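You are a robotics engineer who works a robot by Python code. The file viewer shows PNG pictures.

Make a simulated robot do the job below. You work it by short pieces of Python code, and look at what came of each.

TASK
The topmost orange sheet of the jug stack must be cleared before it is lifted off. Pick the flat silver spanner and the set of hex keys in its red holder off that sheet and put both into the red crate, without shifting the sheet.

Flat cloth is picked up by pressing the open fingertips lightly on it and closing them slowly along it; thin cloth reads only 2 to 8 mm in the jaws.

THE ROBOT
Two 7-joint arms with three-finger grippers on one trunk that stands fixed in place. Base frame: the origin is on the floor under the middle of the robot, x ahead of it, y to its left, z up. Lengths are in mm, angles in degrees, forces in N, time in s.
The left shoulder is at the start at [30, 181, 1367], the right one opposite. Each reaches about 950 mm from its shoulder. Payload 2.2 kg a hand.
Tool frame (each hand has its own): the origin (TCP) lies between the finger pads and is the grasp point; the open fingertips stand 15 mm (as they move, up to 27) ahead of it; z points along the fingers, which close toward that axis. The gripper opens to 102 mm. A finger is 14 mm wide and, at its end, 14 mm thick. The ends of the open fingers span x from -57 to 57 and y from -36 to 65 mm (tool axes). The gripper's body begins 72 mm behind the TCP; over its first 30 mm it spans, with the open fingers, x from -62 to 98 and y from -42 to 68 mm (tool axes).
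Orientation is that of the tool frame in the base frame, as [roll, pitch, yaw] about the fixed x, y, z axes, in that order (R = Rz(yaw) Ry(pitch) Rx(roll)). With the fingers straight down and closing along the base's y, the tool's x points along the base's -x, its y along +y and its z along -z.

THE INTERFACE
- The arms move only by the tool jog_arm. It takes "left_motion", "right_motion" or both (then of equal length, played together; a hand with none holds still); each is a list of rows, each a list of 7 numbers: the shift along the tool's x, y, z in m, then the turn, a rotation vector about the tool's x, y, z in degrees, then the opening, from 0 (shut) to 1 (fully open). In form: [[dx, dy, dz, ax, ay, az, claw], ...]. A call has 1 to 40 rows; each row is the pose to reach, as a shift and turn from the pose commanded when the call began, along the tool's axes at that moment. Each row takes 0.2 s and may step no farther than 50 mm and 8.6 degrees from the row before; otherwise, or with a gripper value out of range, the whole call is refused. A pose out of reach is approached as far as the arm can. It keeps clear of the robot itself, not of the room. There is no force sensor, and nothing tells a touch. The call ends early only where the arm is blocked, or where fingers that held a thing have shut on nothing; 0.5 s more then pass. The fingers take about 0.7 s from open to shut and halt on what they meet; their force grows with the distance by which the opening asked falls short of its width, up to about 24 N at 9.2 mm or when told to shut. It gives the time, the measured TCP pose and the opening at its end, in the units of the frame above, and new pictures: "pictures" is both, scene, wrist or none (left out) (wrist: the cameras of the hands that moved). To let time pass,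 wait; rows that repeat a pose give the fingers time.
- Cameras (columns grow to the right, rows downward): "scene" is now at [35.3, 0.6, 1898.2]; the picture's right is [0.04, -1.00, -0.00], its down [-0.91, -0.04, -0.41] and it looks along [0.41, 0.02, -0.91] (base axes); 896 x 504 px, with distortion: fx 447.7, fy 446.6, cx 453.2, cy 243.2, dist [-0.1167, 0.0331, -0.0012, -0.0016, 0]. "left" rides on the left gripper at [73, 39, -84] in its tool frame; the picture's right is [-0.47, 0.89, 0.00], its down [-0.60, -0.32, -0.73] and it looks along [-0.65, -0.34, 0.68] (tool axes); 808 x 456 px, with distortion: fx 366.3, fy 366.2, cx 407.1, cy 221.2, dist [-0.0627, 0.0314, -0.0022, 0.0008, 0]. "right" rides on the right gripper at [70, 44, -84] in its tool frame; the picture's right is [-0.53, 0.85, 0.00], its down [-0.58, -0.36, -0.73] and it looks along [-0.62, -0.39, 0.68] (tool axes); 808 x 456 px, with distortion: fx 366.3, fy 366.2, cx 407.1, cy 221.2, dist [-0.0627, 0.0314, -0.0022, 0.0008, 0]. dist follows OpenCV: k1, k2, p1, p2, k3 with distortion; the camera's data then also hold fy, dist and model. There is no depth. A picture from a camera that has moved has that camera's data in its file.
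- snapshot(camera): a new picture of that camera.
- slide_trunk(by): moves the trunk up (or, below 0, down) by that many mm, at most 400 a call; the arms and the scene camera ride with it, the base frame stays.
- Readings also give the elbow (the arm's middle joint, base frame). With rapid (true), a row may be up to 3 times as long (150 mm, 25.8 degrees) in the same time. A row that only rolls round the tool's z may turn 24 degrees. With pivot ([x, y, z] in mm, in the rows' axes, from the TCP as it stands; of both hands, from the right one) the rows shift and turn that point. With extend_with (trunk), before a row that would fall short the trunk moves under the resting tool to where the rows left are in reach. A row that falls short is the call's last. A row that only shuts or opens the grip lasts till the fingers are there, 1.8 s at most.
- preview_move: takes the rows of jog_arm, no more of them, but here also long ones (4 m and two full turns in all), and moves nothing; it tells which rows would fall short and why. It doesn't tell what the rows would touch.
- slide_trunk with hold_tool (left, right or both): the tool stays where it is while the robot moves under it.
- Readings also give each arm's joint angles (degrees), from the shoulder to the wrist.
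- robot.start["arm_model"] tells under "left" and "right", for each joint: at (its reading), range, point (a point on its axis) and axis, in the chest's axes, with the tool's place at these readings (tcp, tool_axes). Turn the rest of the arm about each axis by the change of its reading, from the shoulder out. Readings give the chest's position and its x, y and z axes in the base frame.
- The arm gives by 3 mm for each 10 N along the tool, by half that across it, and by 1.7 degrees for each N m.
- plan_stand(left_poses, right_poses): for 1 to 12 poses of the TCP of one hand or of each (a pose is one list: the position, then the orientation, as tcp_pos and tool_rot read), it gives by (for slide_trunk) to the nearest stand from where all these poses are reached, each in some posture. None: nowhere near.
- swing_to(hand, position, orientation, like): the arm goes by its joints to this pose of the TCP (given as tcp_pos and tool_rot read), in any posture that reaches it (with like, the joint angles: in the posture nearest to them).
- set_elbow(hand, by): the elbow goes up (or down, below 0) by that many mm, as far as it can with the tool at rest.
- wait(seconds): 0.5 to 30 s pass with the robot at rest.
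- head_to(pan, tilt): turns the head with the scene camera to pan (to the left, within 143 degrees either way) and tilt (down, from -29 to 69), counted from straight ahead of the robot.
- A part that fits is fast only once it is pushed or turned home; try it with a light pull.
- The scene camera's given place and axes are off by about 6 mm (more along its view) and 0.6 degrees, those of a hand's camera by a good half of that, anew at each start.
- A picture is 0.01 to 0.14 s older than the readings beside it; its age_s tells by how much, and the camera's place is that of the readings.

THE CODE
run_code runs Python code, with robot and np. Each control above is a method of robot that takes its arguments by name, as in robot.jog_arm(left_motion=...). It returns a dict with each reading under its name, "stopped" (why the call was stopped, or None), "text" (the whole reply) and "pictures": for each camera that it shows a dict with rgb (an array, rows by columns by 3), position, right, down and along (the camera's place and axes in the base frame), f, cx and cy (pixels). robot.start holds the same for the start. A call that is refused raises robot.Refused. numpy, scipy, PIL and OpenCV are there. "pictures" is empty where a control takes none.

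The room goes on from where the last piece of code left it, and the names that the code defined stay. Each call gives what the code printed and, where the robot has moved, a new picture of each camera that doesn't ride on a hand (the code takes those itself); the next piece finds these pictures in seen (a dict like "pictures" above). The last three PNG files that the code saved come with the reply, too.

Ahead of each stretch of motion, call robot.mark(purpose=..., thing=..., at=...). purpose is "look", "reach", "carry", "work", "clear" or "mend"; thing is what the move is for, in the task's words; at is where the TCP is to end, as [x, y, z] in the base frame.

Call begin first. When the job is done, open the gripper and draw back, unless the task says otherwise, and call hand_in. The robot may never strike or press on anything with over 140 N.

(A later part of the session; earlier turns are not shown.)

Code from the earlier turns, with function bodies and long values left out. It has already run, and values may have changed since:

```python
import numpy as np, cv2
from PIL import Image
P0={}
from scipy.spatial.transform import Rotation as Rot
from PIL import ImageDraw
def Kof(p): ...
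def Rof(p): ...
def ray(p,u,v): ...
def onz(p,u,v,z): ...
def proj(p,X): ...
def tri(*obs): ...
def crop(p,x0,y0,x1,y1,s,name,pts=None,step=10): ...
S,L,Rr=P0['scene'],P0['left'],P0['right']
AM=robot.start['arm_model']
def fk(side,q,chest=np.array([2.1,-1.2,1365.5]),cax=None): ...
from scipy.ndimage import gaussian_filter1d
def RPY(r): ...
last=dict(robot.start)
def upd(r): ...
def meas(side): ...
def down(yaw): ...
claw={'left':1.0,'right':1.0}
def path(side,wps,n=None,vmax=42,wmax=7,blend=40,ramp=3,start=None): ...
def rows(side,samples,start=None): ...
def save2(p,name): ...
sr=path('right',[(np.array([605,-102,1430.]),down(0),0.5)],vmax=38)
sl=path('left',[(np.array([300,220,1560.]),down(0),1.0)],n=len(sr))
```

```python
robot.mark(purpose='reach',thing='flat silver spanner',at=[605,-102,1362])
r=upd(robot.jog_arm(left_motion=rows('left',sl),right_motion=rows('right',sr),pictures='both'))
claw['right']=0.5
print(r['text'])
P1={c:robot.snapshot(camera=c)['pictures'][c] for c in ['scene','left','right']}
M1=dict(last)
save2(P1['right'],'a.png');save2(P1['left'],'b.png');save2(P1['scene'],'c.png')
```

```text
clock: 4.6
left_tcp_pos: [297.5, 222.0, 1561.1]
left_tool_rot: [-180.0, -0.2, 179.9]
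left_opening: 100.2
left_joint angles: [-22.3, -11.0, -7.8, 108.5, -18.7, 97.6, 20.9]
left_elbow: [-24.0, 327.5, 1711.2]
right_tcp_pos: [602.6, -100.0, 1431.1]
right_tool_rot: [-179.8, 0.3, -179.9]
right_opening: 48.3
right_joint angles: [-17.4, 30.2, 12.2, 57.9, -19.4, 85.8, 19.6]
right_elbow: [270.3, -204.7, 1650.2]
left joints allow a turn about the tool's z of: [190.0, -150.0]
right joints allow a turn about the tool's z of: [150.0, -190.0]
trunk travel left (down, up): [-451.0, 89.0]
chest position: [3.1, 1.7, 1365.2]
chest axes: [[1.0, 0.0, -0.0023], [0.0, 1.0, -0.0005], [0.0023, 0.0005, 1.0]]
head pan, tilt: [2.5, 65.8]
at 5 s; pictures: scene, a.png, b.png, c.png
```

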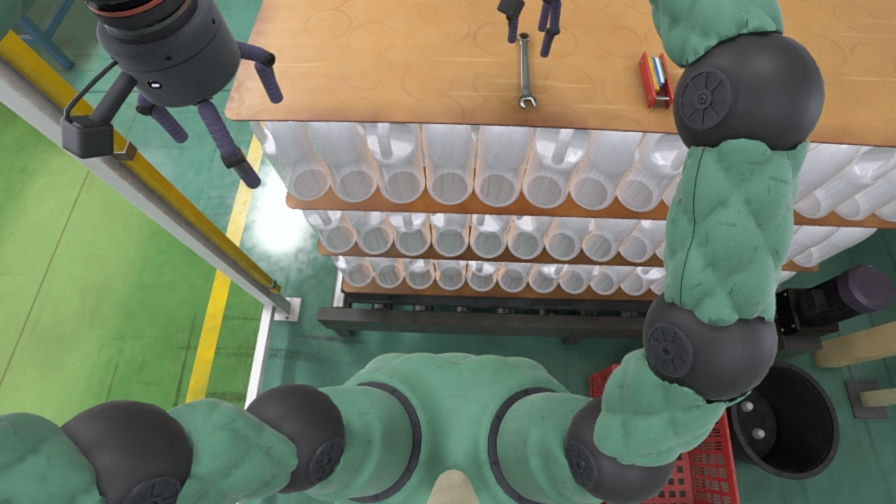

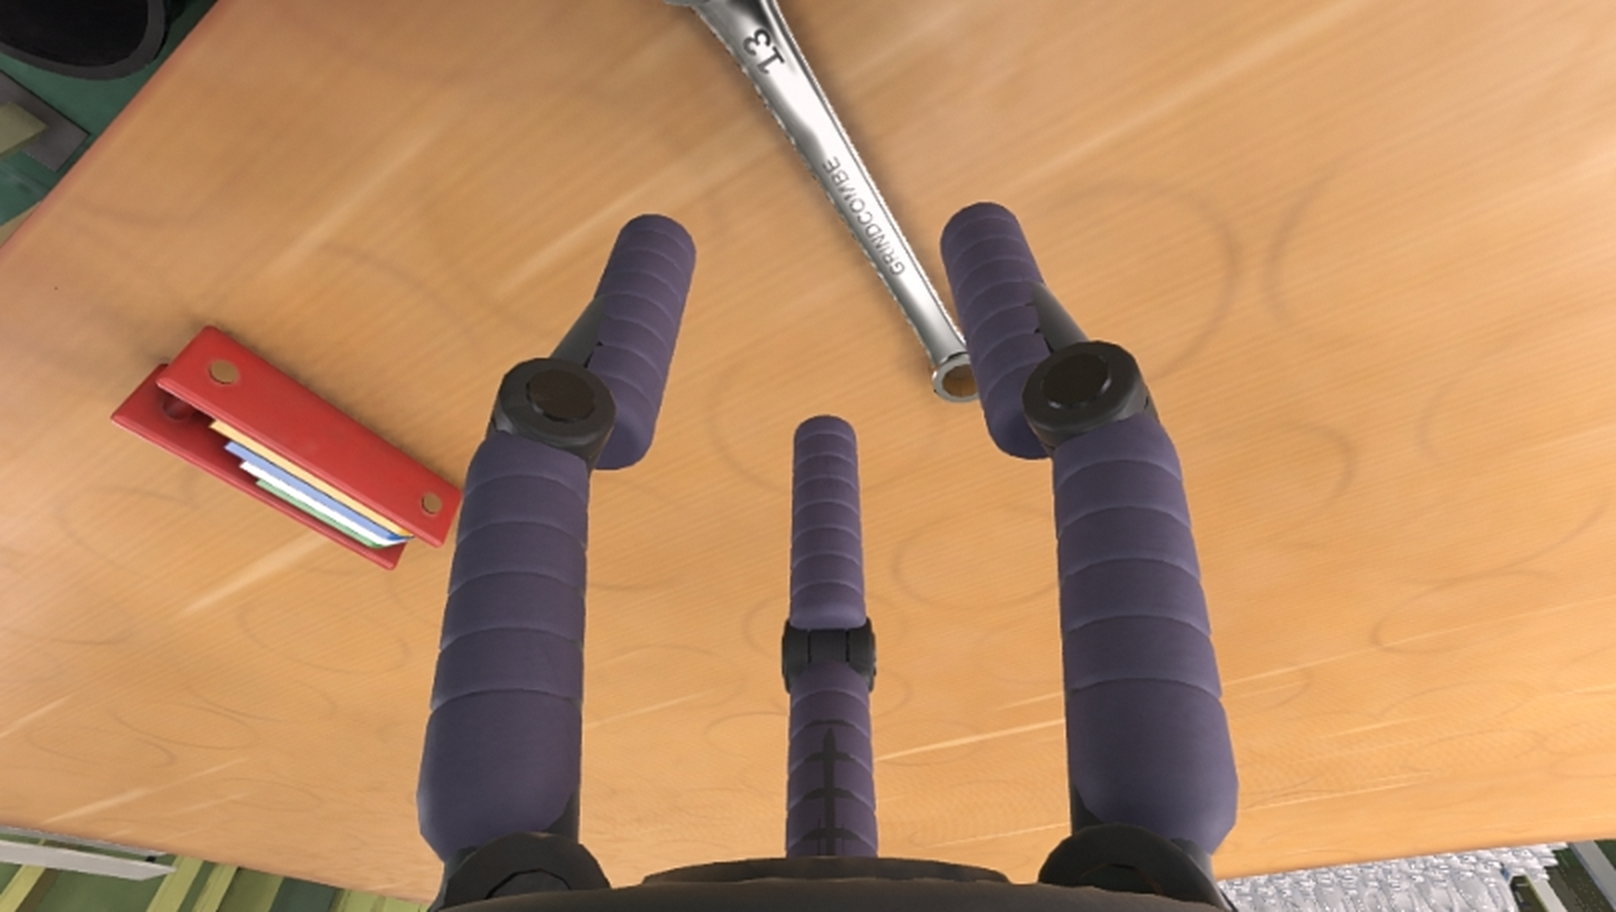

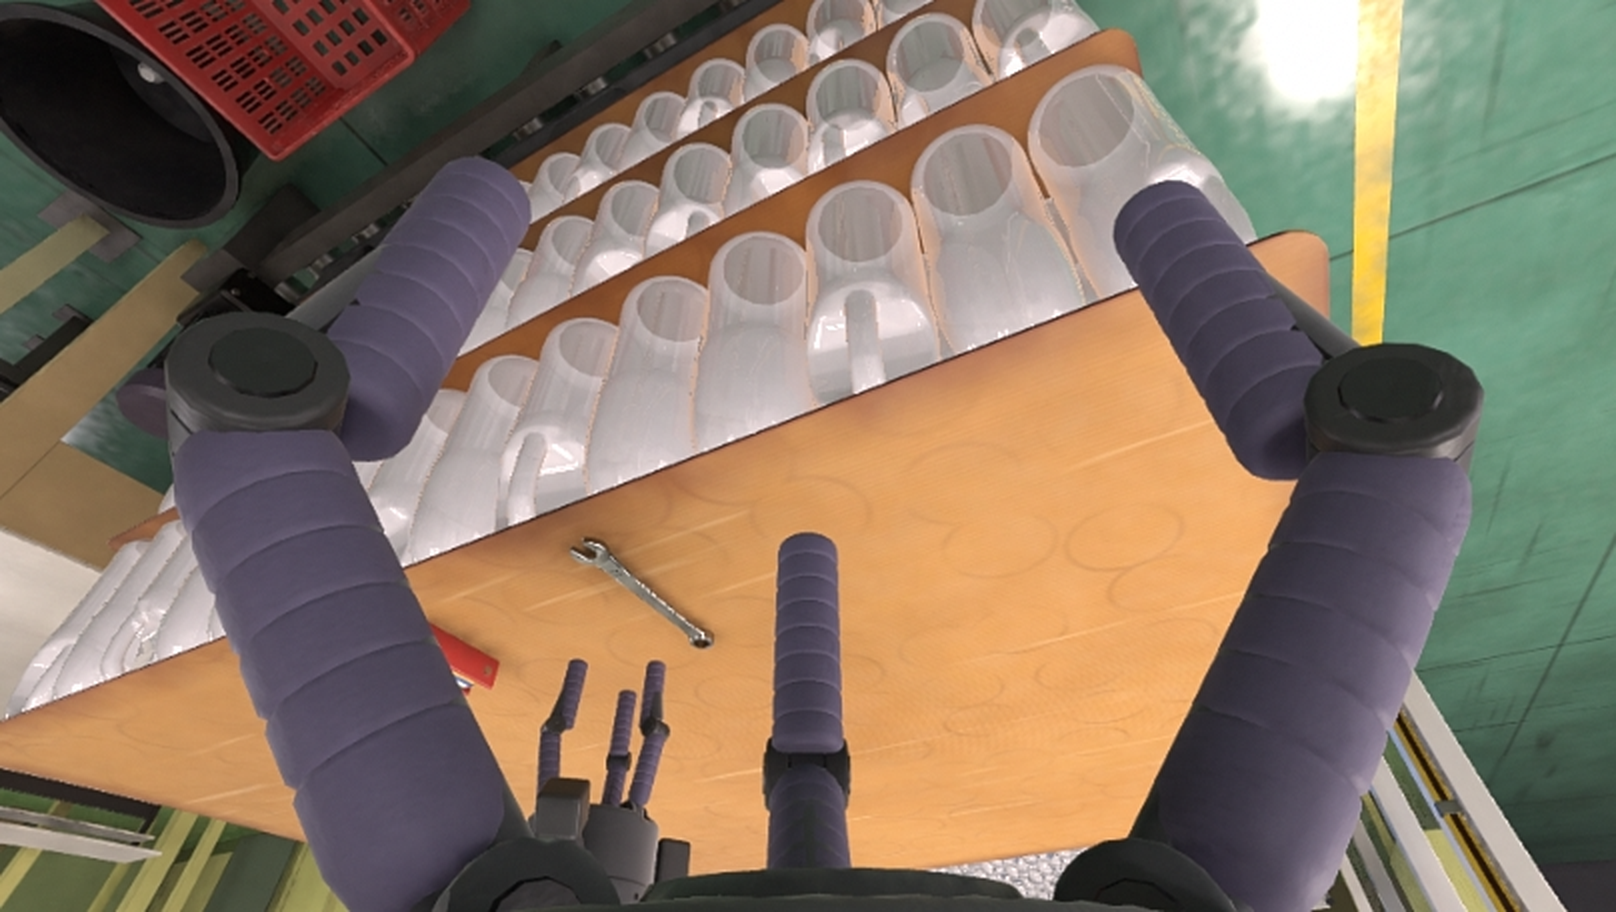

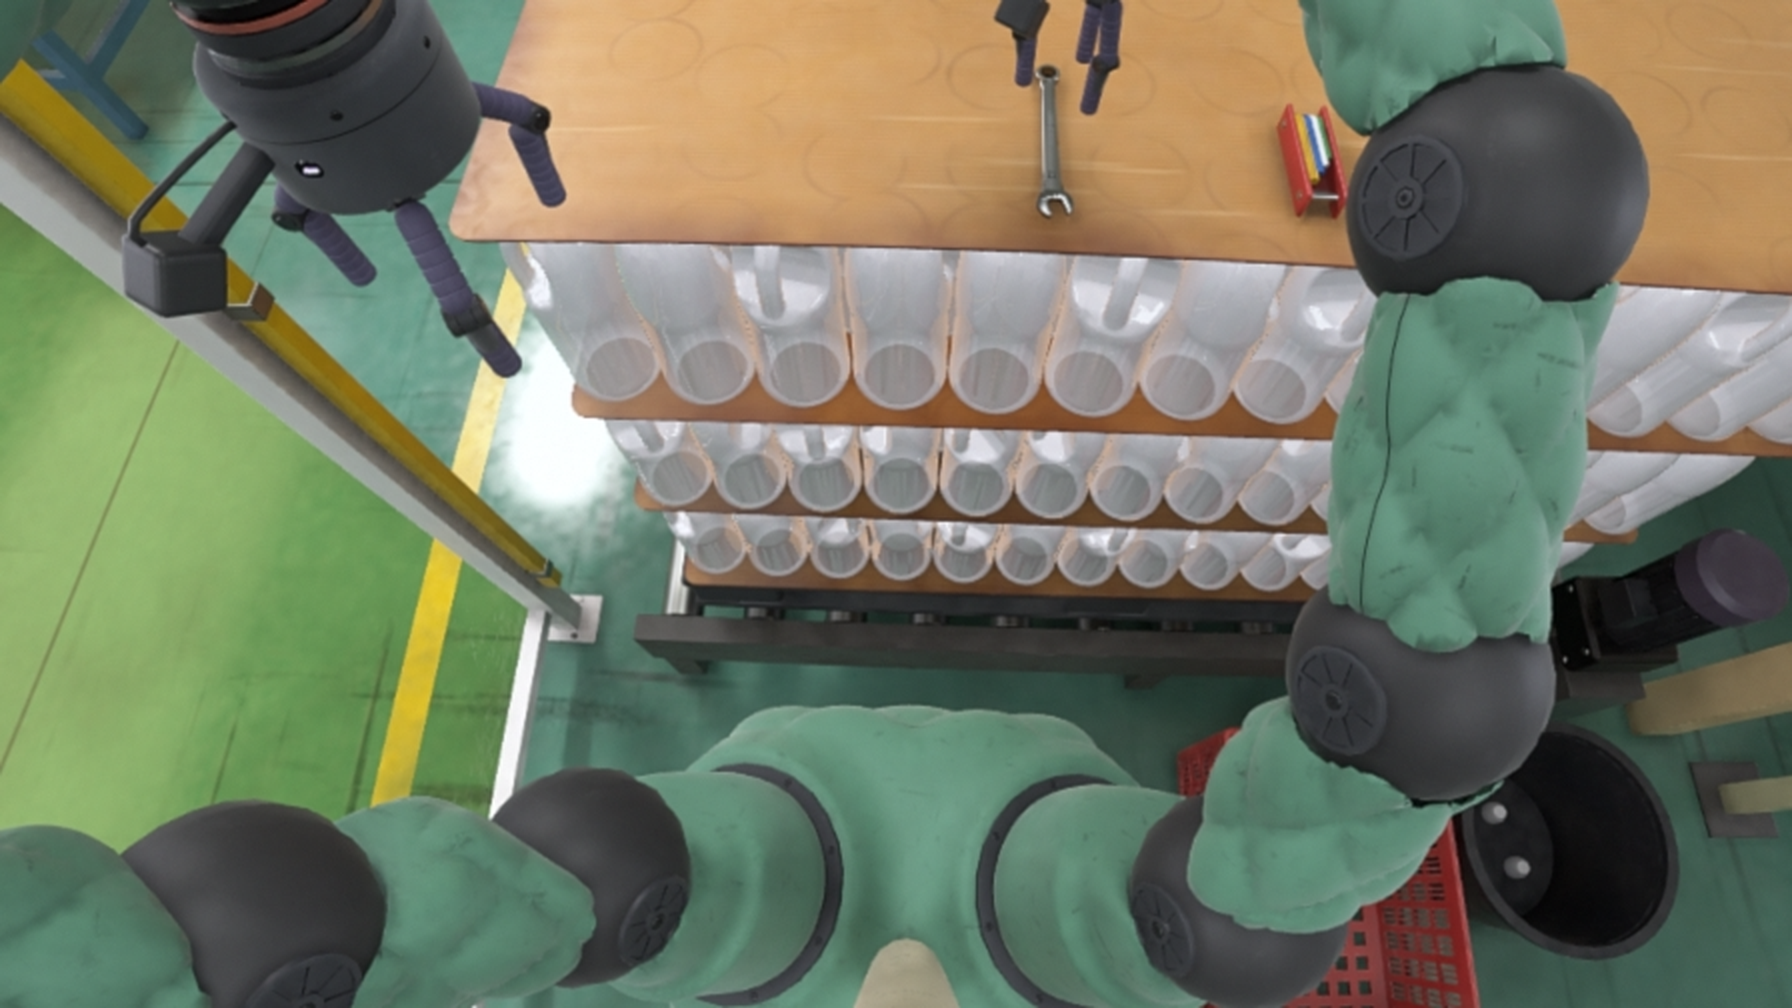

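```python
def ortho(p,z,x0=470,x1=800,y0=-450,y1=200,res=1.0):
    xs=np.arange(x1,x0,-res);ys=np.arange(y1,y0,-res)
    X,Y=np.meshgrid(xs,ys,indexing='ij');W=np.stack([X.ravel(),Y.ravel(),np.full(X.size,z)],1)
    uv=proj(p,W).astype(np.float32); Xc=(W-p['position'])@Rof(p)
    bad=(Xc[:,2]<=0)|(np.hypot(Xc[:,0],Xc[:,1])>1.5*Xc[:,2]); uv[bad]=-100
    uv=uv.reshape(*X.shape,2)
    return cv2.remap(p['rgb'],uv[...,0],uv[...,1],cv2.INTER_CUBIC)
ims=[[ortho(P[c],1335) for P in (P0,P1)] for c in ('scene','left','right')]
Image.fromarray(np.vstack([np.hstack(i) for i in ims])).save('a.png')
crop(P1['left'],250,250,380,410,7,'b.png')
crop(P1['right'],270,90,550,280,5,'c.png')
for c in P1: print(c,P1[c]['position'])
```

```text
scene [  36.3    3.7 1898.2]
left [ 224.8  261.2 1645.2]
right [ 532.5  -55.5 1514.3]
at 5 s; pictures: a.png, b.png, c.png
```

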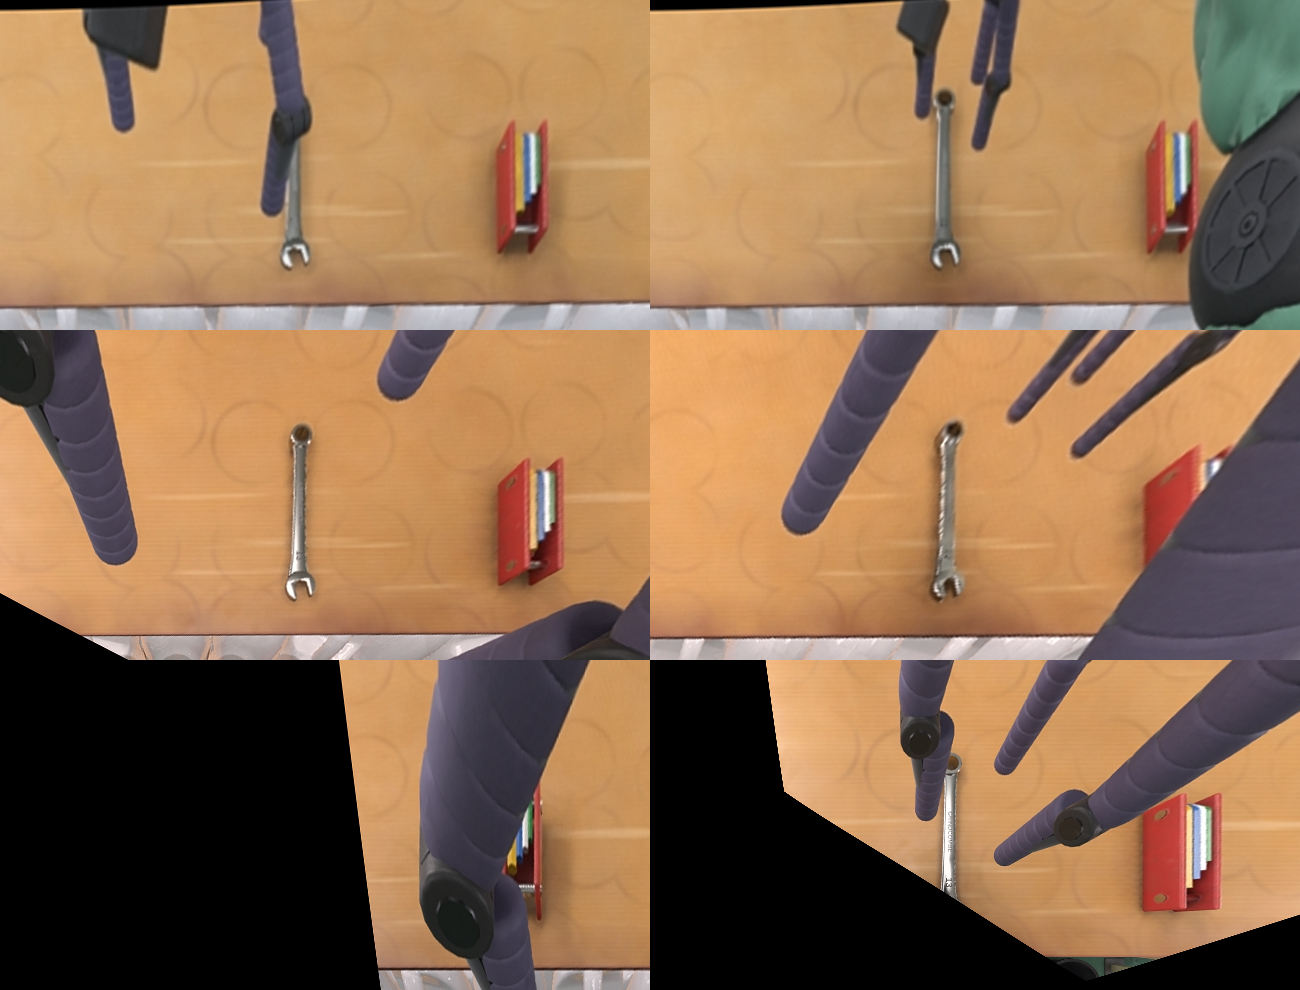

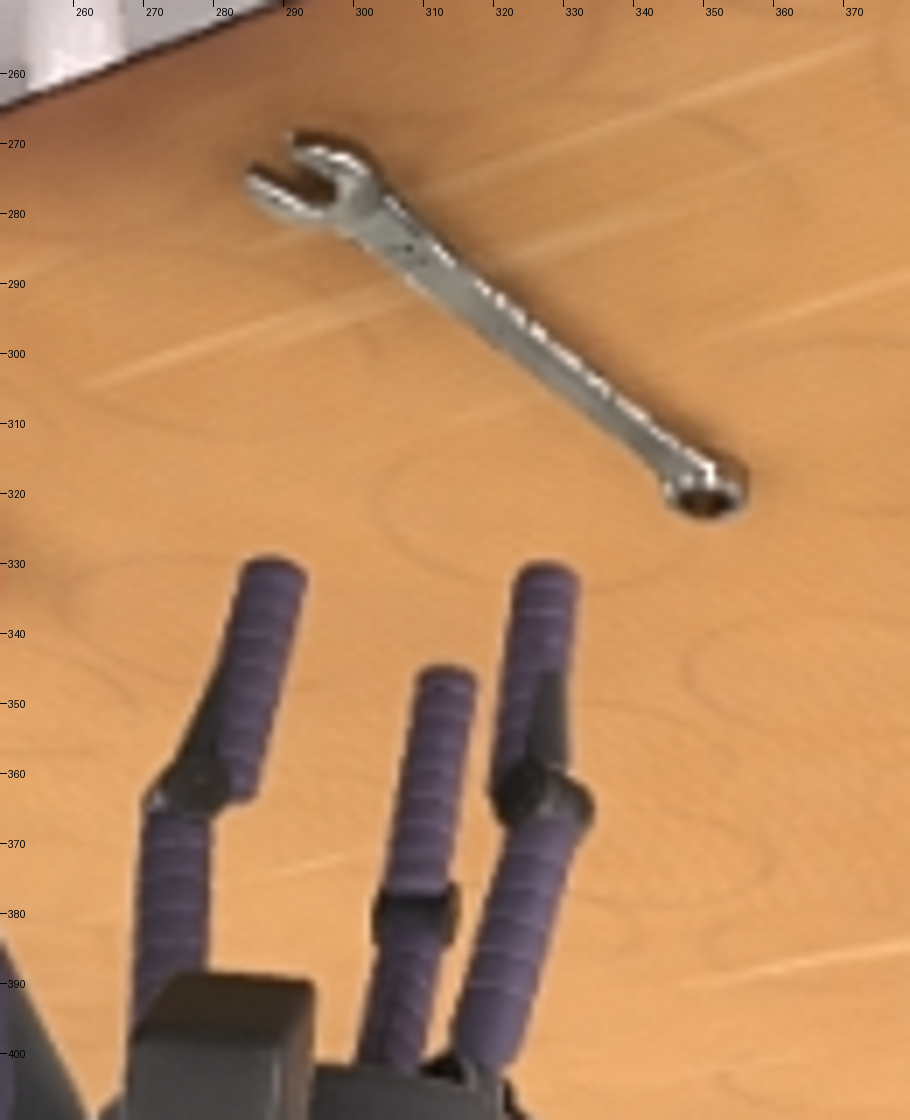

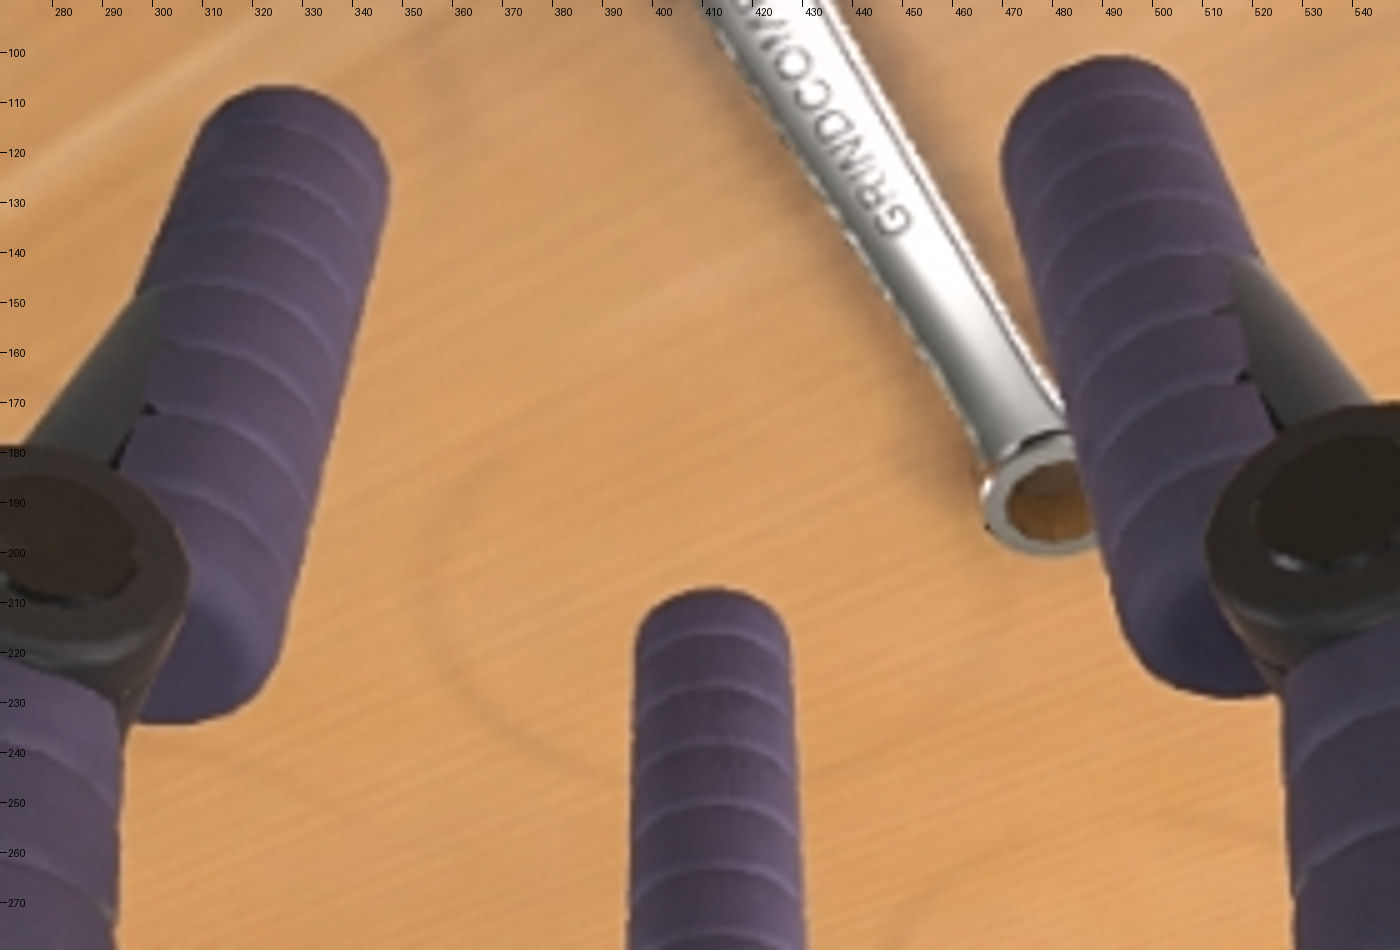

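```python
from scipy.optimize import least_squares
from scipy.ndimage import map_coordinates
M0=dict(robot.start)
SETS=[(P0,M0),(P1,M1)]
def adj(p,e):
    q=dict(p);R=Rof(p);q['position']=np.array(p['position'])+R@e[:3];R2=R@Rot.from_rotvec(np.radians(e[3:])).as_matrix()
    q['right'],q['down'],q['along']=R2.T;return q
def norm_pts(p,uv):
    q=cv2.undistortPointsIter(np.array(uv,float).reshape(-1,1,2),Kof(p),np.array(p['dist'],float),None,None,(3,100,1e-10))[:,0]
    d=np.c_[q,np.ones(len(q))];return d/np.linalg.norm(d,axis=1)[:,None]
ANG=np.radians([90,210,330])
def finger_edges(p,M,side,rr,zt,search=7):
    T=np.array(M[side+'_tcp_pos']);R=RPY(M[side+'_tool_rot']);out=[]
    img=p['rgb'].astype(float);H,Wd=img.shape[:2]
    for k,a in enumerate(ANG):
        c=rr*np.array([np.cos(a),np.sin(a)]);th=np.linspace(0,2*np.pi,60)
        pts=np.vstack([np.c_[c[0]+rad*np.cos(th),c[1]+rad*np.sin(th),np.full(60,z)] for rad,z in [(5.5,zt),(7,zt-1.5),(7,zt-20)]])
        W=R.apply(pts)+T
        Xc=(W-p['position'])@Rof(p)
        if (Xc[:,2]<20).any() or (np.hypot(Xc[:,0],Xc[:,1])>1.4*Xc[:,2]).any(): continue
        uv=proj(p,W);hull=cv2.convexHull(uv.astype(np.float32))[:,0].astype(float)
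        ax=proj(p,R.apply([[*c,zt],[*c,zt-20]])+T);dirv=ax[0]-ax[1];dirv/=np.linalg.norm(dirv);cen=hull.mean(0)
        hh=np.r_[hull,hull[:1]];s=np.r_[0,np.cumsum(np.linalg.norm(np.diff(hh,axis=0),axis=1))]
        f=lambda t:np.array([np.interp(t%s[-1],s,hh[:,i]) for i in (0,1)])
        for t in np.linspace(0,s[-1],36,endpoint=False):
            x=f(t);tg=f(t+.5)-f(t-.5);n=np.array([tg[1],-tg[0]]);n/=np.linalg.norm(n)
            if n@(x-cen)<0:n=-n
            if n@dirv<-0.05: continue
            ds=np.arange(-search-2,search+2.01,.25);xy=x+ds[:,None]*n
            if xy.min()<1 or xy[:,0].max()>Wd-2 or xy[:,1].max()>H-2: continue
            col=np.stack([map_coordinates(img[...,i],[xy[:,1],xy[:,0]],order=1) for i in range(3)],1)
            lum=col@[.3,.59,.11];g=gaussian_filter1d(lum,3,order=1);i=8+np.argmax(g[8:-8])
            ins,ou=col[i-8],col[i+8]
            if lum[i+8]-lum[i-8]<45 or ins[2]<ins[1]+2 or lum[i-8]>125: continue
            dd=(g[i-1]-g[i+1])/(2*(g[i-1]-2*g[i]+g[i+1])-1e-9)
            out.append((k,*(x+(ds[i]+.25*np.clip(dd,-1,1))*n)))
    return np.array(out)
def hp(im):
    f=im.astype(np.float32);r,g,b=f[...,0],f[...,1],f[...,2]
    m=(r>140)&(g/(r+1)>.62)&(g/(r+1)<.88)&(b/(r+1)<.68)&(g>b+20)
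    m=cv2.erode(m.astype(np.uint8),np.ones((13,13),np.uint8)).astype(np.float32)
    l=np.log(f@np.array([.3,.59,.11],np.float32)+1)
    G=lambda s:cv2.GaussianBlur(l*m,(0,0),s)/(cv2.GaussianBlur(m,(0,0),s)+1e-6)
    return (G(1.5)-G(5))*m,m
OB=dict(x0=490,x1=860,y0=-620,y1=260)
def match(pa,pb,z,ha,hb,sr=9,w=26):
    (A,ma),(B,mb)=ha,hb;out=[]
    for i in range(w+sr,A.shape[0]-w-sr,30):
        for j in range(w+sr,A.shape[1]-w-sr,30):
            sl_=np.s_[i-w:i+w+1,j-w:j+w+1]
            if ma[sl_].mean()<.97 or mb[sl_].mean()<.97: continue
            C=cv2.matchTemplate(B[i-w-sr:i+w+sr+1,j-w-sr:j+w+sr+1],A[sl_],cv2.TM_CCOEFF_NORMED)
            a,b=np.unravel_index(C.argmax(),C.shape)
            if C.max()<.8 or min(a,b)<1 or max(a,b)>2*sr-1: continue
            g=np.array([C[a+1,b]-C[a-1,b],C[a,b+1]-C[a,b-1]])/2;xy=(C[a+1,b+1]+C[a-1,b-1]-C[a+1,b-1]-C[a-1,b+1])/4
            Hs=-np.array([[C[a+1,b]+C[a-1,b]-2*C[a,b],xy],[xy,C[a,b+1]+C[a,b-1]-2*C[a,b]]])
            if np.linalg.eigvalsh(Hs)[0]<.004: continue
            d=np.linalg.solve(Hs,g)+[a-sr,b-sr]
            Xa=[OB['x1']-i,OB['y1']-j,z];Xb=[Xa[0]-d[0],Xa[1]-d[1],z]
            out.append((proj(pa,Xa)[0],proj(pb,Xb)[0],np.linalg.cholesky(Hs/.1).T))
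    return out
CAMS=['scene','left','right']
par={'z':np.array([1335.]),'tilt':np.zeros(2),'frad':np.array([7.])}
for c in CAMS: par['m'+c]=np.zeros(6)
def fkey(i,side): 
    o=SETS[i][1][side+'_opening']; return 'f%s%d'%(side,round(o/8)) 
def cam(i,c,par_=None):
    q=par_ or par; return adj(SETS[i][0][c],q['m'+c]+q.get(f'n{i}{c}',0))
def gather(search=7,sr=9):
    FE=[];TM=[];views=[(i,c) for i in range(len(SETS)) for c in SETS[i][0]]
    for i,c in views:
        par.setdefault(f'n{i}{c}',np.zeros(6))
        for side in ('left','right'):
            o=SETS[i][1][side+'_opening'];par.setdefault(fkey(i,side),np.array([o/2+7.7,15 if o>95 else 26.]))
            par.setdefault(f't{i}{side}',np.zeros(6))
            e=finger_edges(cam(i,c),SETS[i][1],side,*par[fkey(i,side)],search=search*(2 if c==side else 1))
            if len(e): FE.append((i,c,side,e,norm_pts(SETS[i][0][c],e[:,1:])))
    z=par['z'][0];HP={v:hp(ortho(cam(*v),z,**OB)) for v in views}
    for a in range(len(views)):
        for b in range(a+1,len(views)):
            va,vb=views[a],views[b];m=match(cam(*va),cam(*vb),z,HP[va],HP[vb],sr)
            if m: TM.append((va,vb,norm_pts(cam(*va),[x[0] for x in m]),norm_pts(cam(*vb),[x[1] for x in m]),np.array([x[2] for x in m])))
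    return FE,TM
FE,TM=gather()
for f in FE: print(f[:3],len(f[3]))
for t in TM: print(t[:2],len(t[2]))
def show_edges(i,c,name):
    im=Image.fromarray(SETS[i][0][c]['rgb']);im=im.resize((im.width*2,im.height*2));d=ImageDraw.Draw(im)
    for f in FE:
        if f[:2]==(i,c):
            for k,u,v in f[3]: d.ellipse([2*u-.5,2*v-.5,2*u+1.5,2*v+1.5],fill='cyan')
    im.save(name)
show_edges(1,'right','a.png');show_edges(1,'left','b.png');show_edges(1,'scene','c.png')
for i,(P,M) in enumerate(SETS):
    for s in ('left','right'):
        R=RPY(M[s+'_tool_rot']);print(i,s,R.inv().apply(P[s]['position']-np.array(M[s+'_tcp_pos'])),R.inv().apply(P[s]['along'])*1000)
```

```text
(0, 'scene', 'left') 70
(0, 'scene', 'right') 61
(0, 'left', 'left') 64
(0, 'right', 'right') 45
(1, 'scene', 'left') 58
(1, 'scene', 'right') 51
(1, 'left', 'left') 56
(1, 'left', 'right') 79
(1, 'right', 'right') 64
((0, 'scene'), (0, 'left')) 43
((0, 'scene'), (0, 'right')) 8
((0, 'scene'), (1, 'scene')) 67
((0, 'scene'), (1, 'left')) 39
((0, 'scene'), (1, 'right')) 5
((0, 'left'), (0, 'right')) 1
((0, 'left'), (1, 'scene')) 31
((0, 'left'), (1, 'left')) 20
((0, 'left'), (1, 'right')) 25
((1, 'scene'), (1, 'left')) 39
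((1, 'scene'), (1, 'right')) 3
((1, 'left'), (1, 'right')) 2
0 left [ 73.6  38.3 -82.8] [-648.4 -342.   680.1]
0 right [ 69.6  45.  -82.5] [-619.  -392.3  680.4]
1 left [ 73.1  39.1 -83.8] [-648.6 -339.6  681.2]
1 right [ 69.6  44.3 -83.7] [-618.2 -390.4  682.3]
at 5 s; pictures: a.png, b.png, c.png
```

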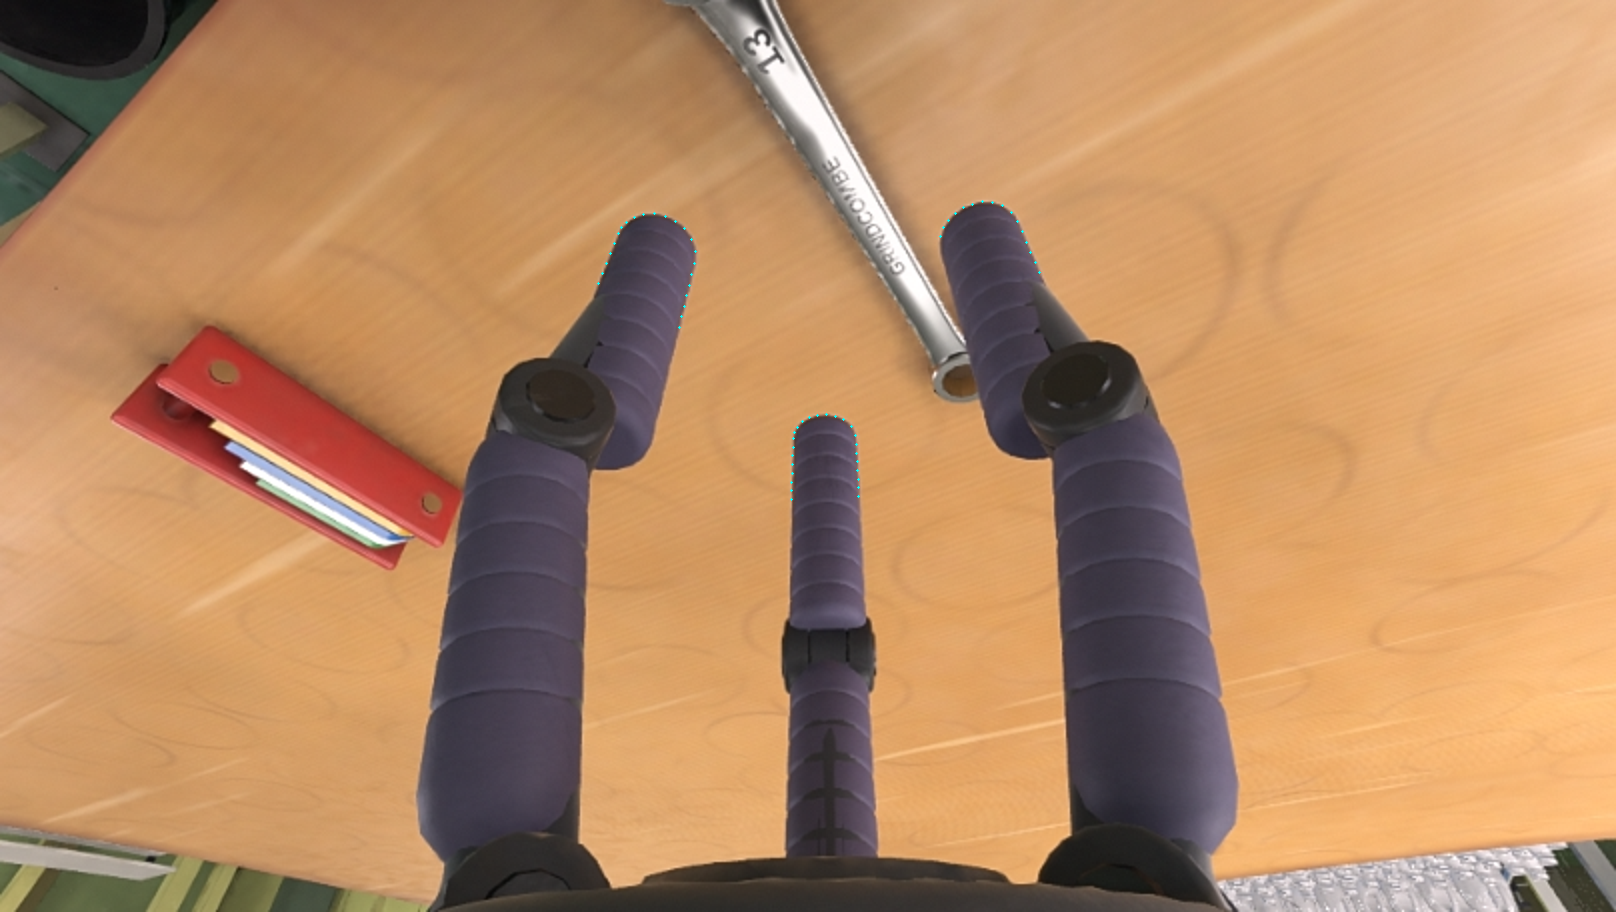

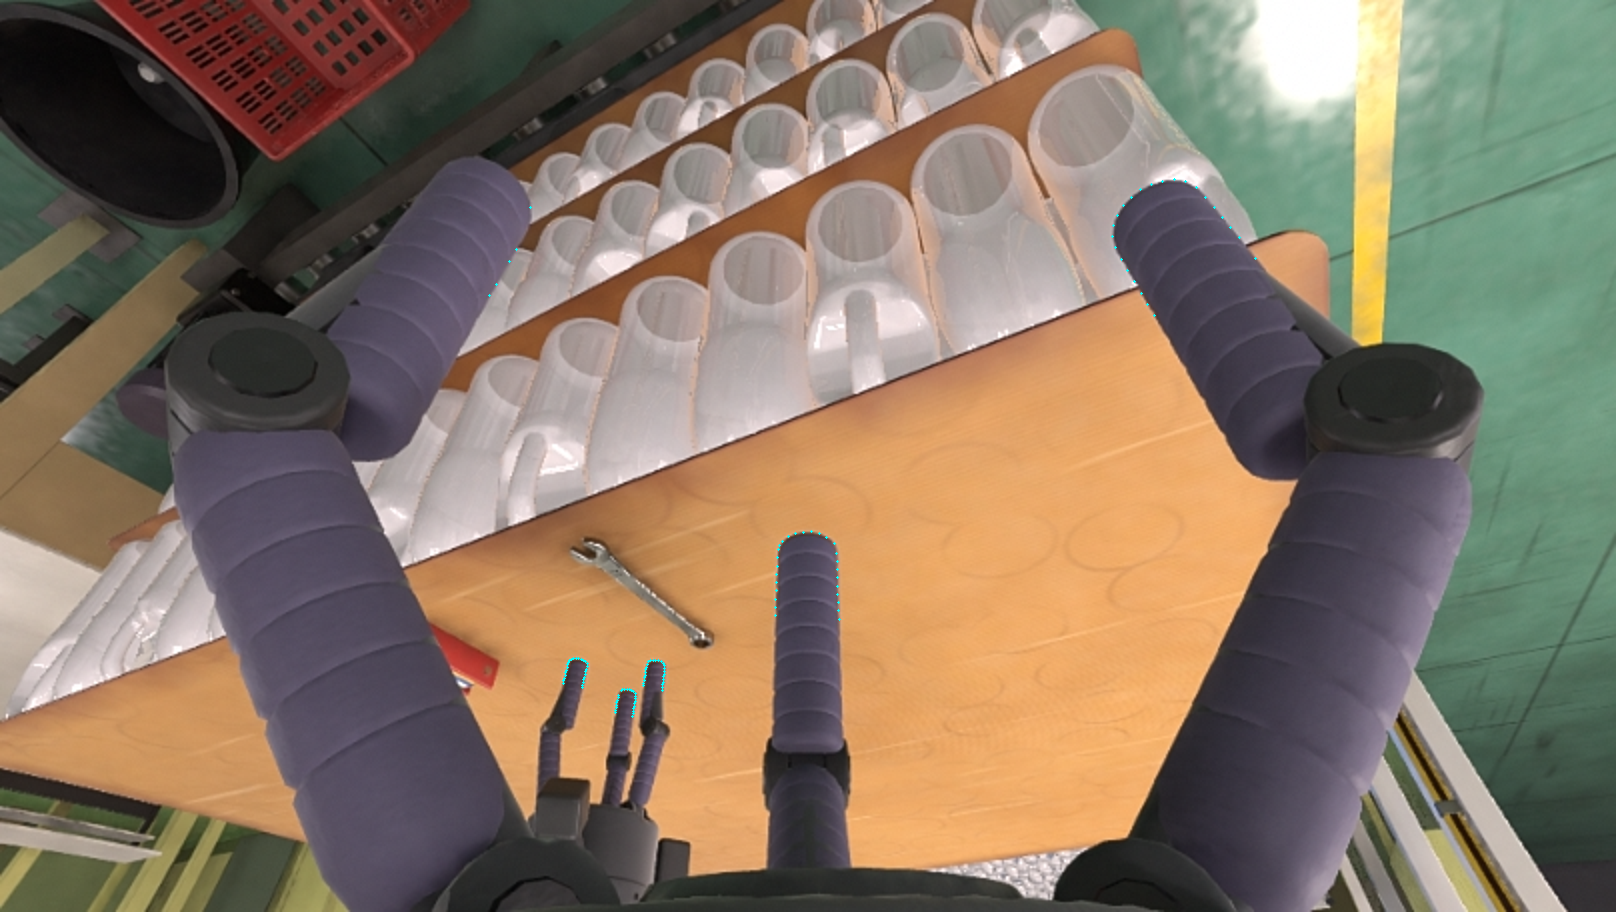

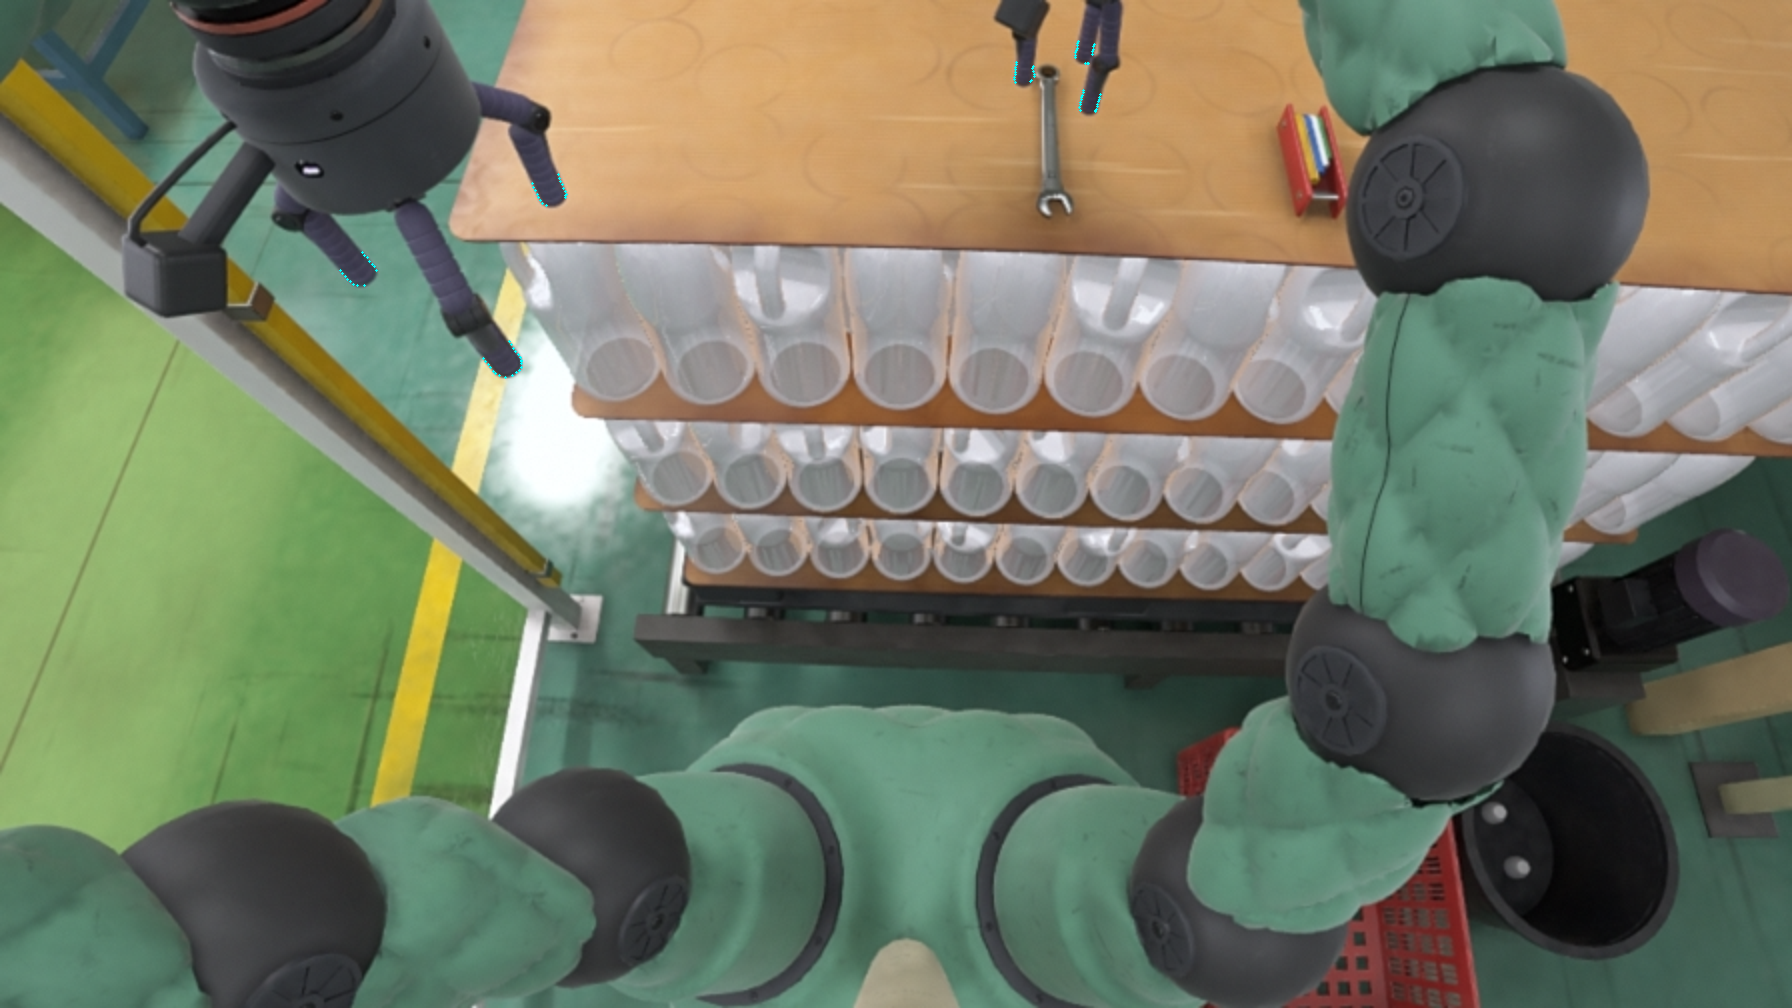

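```python
MOUNT={}
for s,t in (('left',[73.2,38.8,-83.7]),('right',[69.7,44.4,-83.7])):
    MOUNT[s]=(np.array(t),Rot.from_matrix([RPY(M[s+'_tool_rot']).inv().as_matrix()@Rof(P[s]) for P,M in SETS]).mean().as_matrix())
def toolpose(p,s):
    t,Rm=MOUNT[s];Rt=Rof(p)@Rm.T;return np.array(p['position'])-Rt@t,Rt
def solve(verbose=True):
    keys=[k for k in par if k[0]!='t' or k=='tilt'];sz=[len(par[k]) for k in keys];off=np.r_[0,np.cumsum(sz)]
    def un(x): return {k:x[off[i]:off[i+1]] for i,k in enumerate(keys)}
    ts=np.linspace(-32,14,93)
    def res(x,parts=False):
        q=un(x);out={};C={}
        for i in range(len(SETS)):
            for c in SETS[i][0]:
                p=cam(i,c,q);C[i,c]=(p['position'],Rof(p))
        for i,c,side,e,d in FE:
            T,Rt=toolpose(adj(SETS[i][0][side],q[f'n{i}{side}']),side);o,Rc=C[i,c];ot=Rt.T@(o-T);dt=d@Rc.T@Rt
            rr,zt=q[fkey(i,side)];a=ANG[e[:,0].astype(int)];cen=np.c_[rr*np.cos(a),rr*np.sin(a),np.full(len(a),zt)]
            t0=((cen-ot)*dt).sum(1);X=ot+dt[:,None]*(t0[:,None]+ts)[...,None]-cen[:,None]
            fl=1.5;A=np.hypot(X[...,0],X[...,1])-(q['frad'][0]-fl);B=X[...,2]+fl
            sd=(np.hypot(np.maximum(A,0),np.maximum(B,0))+np.minimum(np.maximum(A,B),0)-fl).min(1)
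            out['F',i,c,side]=sd/np.hypot(.35,t0/400*.7)
        n=np.array([-q['tilt'][0]*1e-3,-q['tilt'][1]*1e-3,1]);X0=np.array([605,-100,q['z'][0]])
        def hit(v,d):
            o,Rc=C[v];D=d@Rc.T;return (o+D*(((X0-o)@n)/(D@n))[:,None])[:,:2]
        for va,vb,da,db,Wt in TM: out['T',va,vb]=np.einsum('nij,nj->ni',Wt,hit(va,da)-hit(vb,db)).ravel()/.4
        pr=[q['mscene']/[5,5,8,.5,.5,.5],q['mleft']/[3,3,4,.3,.3,.3],q['mright']/[3,3,4,.3,.3,.3],q['tilt']/1.,(q['frad']-7)/.5]
        pr+=[q[k]/[.25,.25,.25,.04,.04,.04] for k in keys if k[0]=='n']
        out['prior']=np.concatenate(pr)
        return out if parts else np.concatenate(list(out.values()))
    s=least_squares(res,np.concatenate([par[k] for k in keys]),loss='soft_l1',f_scale=1.5,max_nfev=25,x_scale='jac')
    par.update(un(s.x));sd=un(np.sqrt(np.diag(np.linalg.pinv(s.jac.T@s.jac))))
    if verbose:
        with np.printoptions(precision=2):
            for k in keys: print(k,par[k],'+-',sd[k])
        print({k:round(float(np.sqrt(np.mean(v**2))),2) for k,v in res(s.x,True).items()})
solve(False);FE,TM=gather(3,5);solve()
print(toolpose(P1['right'],'right'))
```

```text
z [1326.22] +- [2.37]
tilt [-0.49  0.69] +- [0.84 0.84]
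frad [6.86] +- [0.03]
mscene [-0.    0.28  8.49  0.02  0.32  0.45] +- [0.56 1.09 2.18 0.06 0.06 0.05]
mleft [-1.21 -0.12 -1.14  0.17  0.17  0.26] +- [0.14 1.72 1.61 0.06 0.05 0.05]
mright [-1.86 -0.08 -2.61  0.27  0.28 -0.06] +- [0.13 1.72 1.61 0.06 0.05 0.05]
n0scene [-0.06 -0.    0.13  0.    0.01 -0.  ] +- [0.23 0.21 0.22 0.03 0.03 0.03]
fleft13 [58.1  14.81] +- [0.12 2.35]
fright12 [58.18 15.34] +- [0.15 2.37]
n0left [ 0.39  0.34 -0.13 -0.01  0.02  0.05] +- [0.24 0.26 0.23 0.03 0.03 0.04]
n0right [-0.22 -0.08 -0.03  0.03 -0.   -0.04] +- [0.28 0.23 0.23 0.04 0.03 0.04]
n1scene [ 0.06  0.   -0.12 -0.   -0.    0.01] +- [0.23 0.21 0.22 0.03 0.03 0.03]
fright6 [32.5  27.23] +- [0.09 2.37]
n1left [-0.13 -0.11  0.39 -0.   -0.01 -0.04] +- [0.24 0.24 0.31 0.03 0.03 0.04]
n1right [ 0.02 -0.05 -0.13 -0.02  0.01  0.03] +- [0.2  0.23 0.25 0.03 0.03 0.03]
{('F', 0, 'scene', 'left'): 0.61, ('F', 0, 'scene', 'right'): 1.11, ('F', 0, 'left', 'left'): 0.29, ('F', 0, 'right', 'right'): 0.27, ('F', 1, 'scene', 'left'): 0.2, ('F', 1, 'scene', 'right'): 0.33, ('F', 1, 'left', 'left'): 0.28, ('F', 1, 'left', 'right'): 0.24, ('F', 1, 'right', 'right'): 0.26, ('T', (0, 'scene'), (0, 'left')): 0.36, ('T', (0, 'scene'), (0, 'right')): 0.37, ('T', (0, 'scene'), (1, 'scene')): 0.24, ('T', (0, 'scene'), (1, 'left')): 0.25, ('T', (0, 'scene'), (1, 'right')): 0.35, ('T', (0, 'left'), (0, 'right')): 0.33, ('T', (0, 'left'), (1, 'scene')): 0.31, ('T', (0, 'left'), (1, 'left')): 0.23, ('T', (0, 'left'), (1, 'right')): 0.3, ('T', (0, 'right'), (1, 'right')): 0.28, ('T', (1, 'scene'), (1, 'left')): 0.27, ('T', (1, 'scene'), (1, 'right')): 0.25, ('T', (1, 'left'), (1, 'right')): 0.23, 'prior': 0.62}
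(array([ 602.7, -100. , 1431. ]), array([[-1., -0.,  0.],
       [-0.,  1., -0.],
       [-0., -0., -1.]]))
at 5 s; pictures: none, as the robot has not moved
```

```python
def cc(p,c): return adj(p,par['m'+c])
ims=[]
for v in [(1,'scene'),(0,'left'),(1,'left'),(1,'right')]:
    im=Image.fromarray(ortho(cam(*v),1332,x0=520,x1=715,y0=-130,y1=-70,res=.2));d=ImageDraw.Draw(im)
    for y in range(-120,-70,10): d.line([((-70-y)*5,0),((-70-y)*5,975 if y==-100 else 12)],fill='blue');d.text(((-70-y)*5+2,12),str(y),fill='black')
    for x in range(530,715,10): d.line([(0,(715-x)*5),(10,(715-x)*5)],fill='blue');d.text((12,(715-x)*5-5),str(x),fill='black')
    ims.append(np.array(im))
Image.fromarray(np.hstack(ims)).save('a.png')
S,L,Rr,L1,R1=cam(0,'scene'),cam(0,'left'),cam(0,'right'),cam(1,'left'),cam(1,'right')
pts={
'hexL near bottom':[(S,647.3,106.8),(L,256,211.7),(R1,104,162)],
'hexR near bottom':[(S,665.3,108),(L,239,219.7),(Rr,598.5,215)],
'hexR near top':[(S,671,97.5),(L,232,234),(Rr,606.5,234),(R1,55,208.5)],
'hexL near top':[(S,652.5,96),(L,250,227),(R1,79,190)],
'hexL far top':[(S,643,51),(L,303,270),(R1,220,273.5)],
'hexR far top':[(S,660,52.3),(L,286.5,275.7),(R1,196,284.5)],
'rivet near':[(S,647.5,96.3),(L,260.3,223.8),(R1,111.5,185.7)],
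'rivet far':[(S,640.2,61),(L,301.3,258),(R1,215,251)],
'mark':[(L,407.5,169.5),(R1,381,25),(L1,308.5,285)],
'crate far corner':[(S,717,365),(L,149.5,16.3),(Rr,266.5,12.3),(L1,137.5,80)],
'crate near corner':[(S,612.5,364.5),(L1,207,29.5)],
}
for k,o in pts.items():
    X,e=tri(*o);print(k,X,np.array(e))
crop(P1['left'],30,0,260,100,6,'b.png')
crop(P1['scene'],570,340,860,504,5,'c.png')
```

```text
hexL near bottom [ 548.  -303.9 1327.4] [0.8 0.2 0.6]
hexR near bottom [ 548.6 -335.6 1326.9] [0.5 0.1 0.3]
hexR near top [ 547.9 -335.8 1353. ] [1.4 0.6 0.9 0.7]
hexL near top [ 547.6 -302.8 1354.7] [0.3 0.4 0.4]
hexL far top [ 651.9 -305.6 1352.6] [0.3 0.6 0.6]
hexR far top [ 651.1 -335.7 1353.1] [0.4 0.5 0.7]
rivet near [ 558.9 -301.5 1341. ] [0.3 0.5 0.2]
rivet far [ 640.3 -302.8 1340. ] [0.4 0.3 0.2]
mark [ 577.2  -99.  1329.2] [0.5 0.8 0.4]
crate far corner [ 295.4 -946.7  305.1] [1.5 1.1 1.  0.7]
crate near corner [ 295.2 -554.   313.8] [2. 2.]
at 5 s; pictures: a.png, b.png, c.png
```

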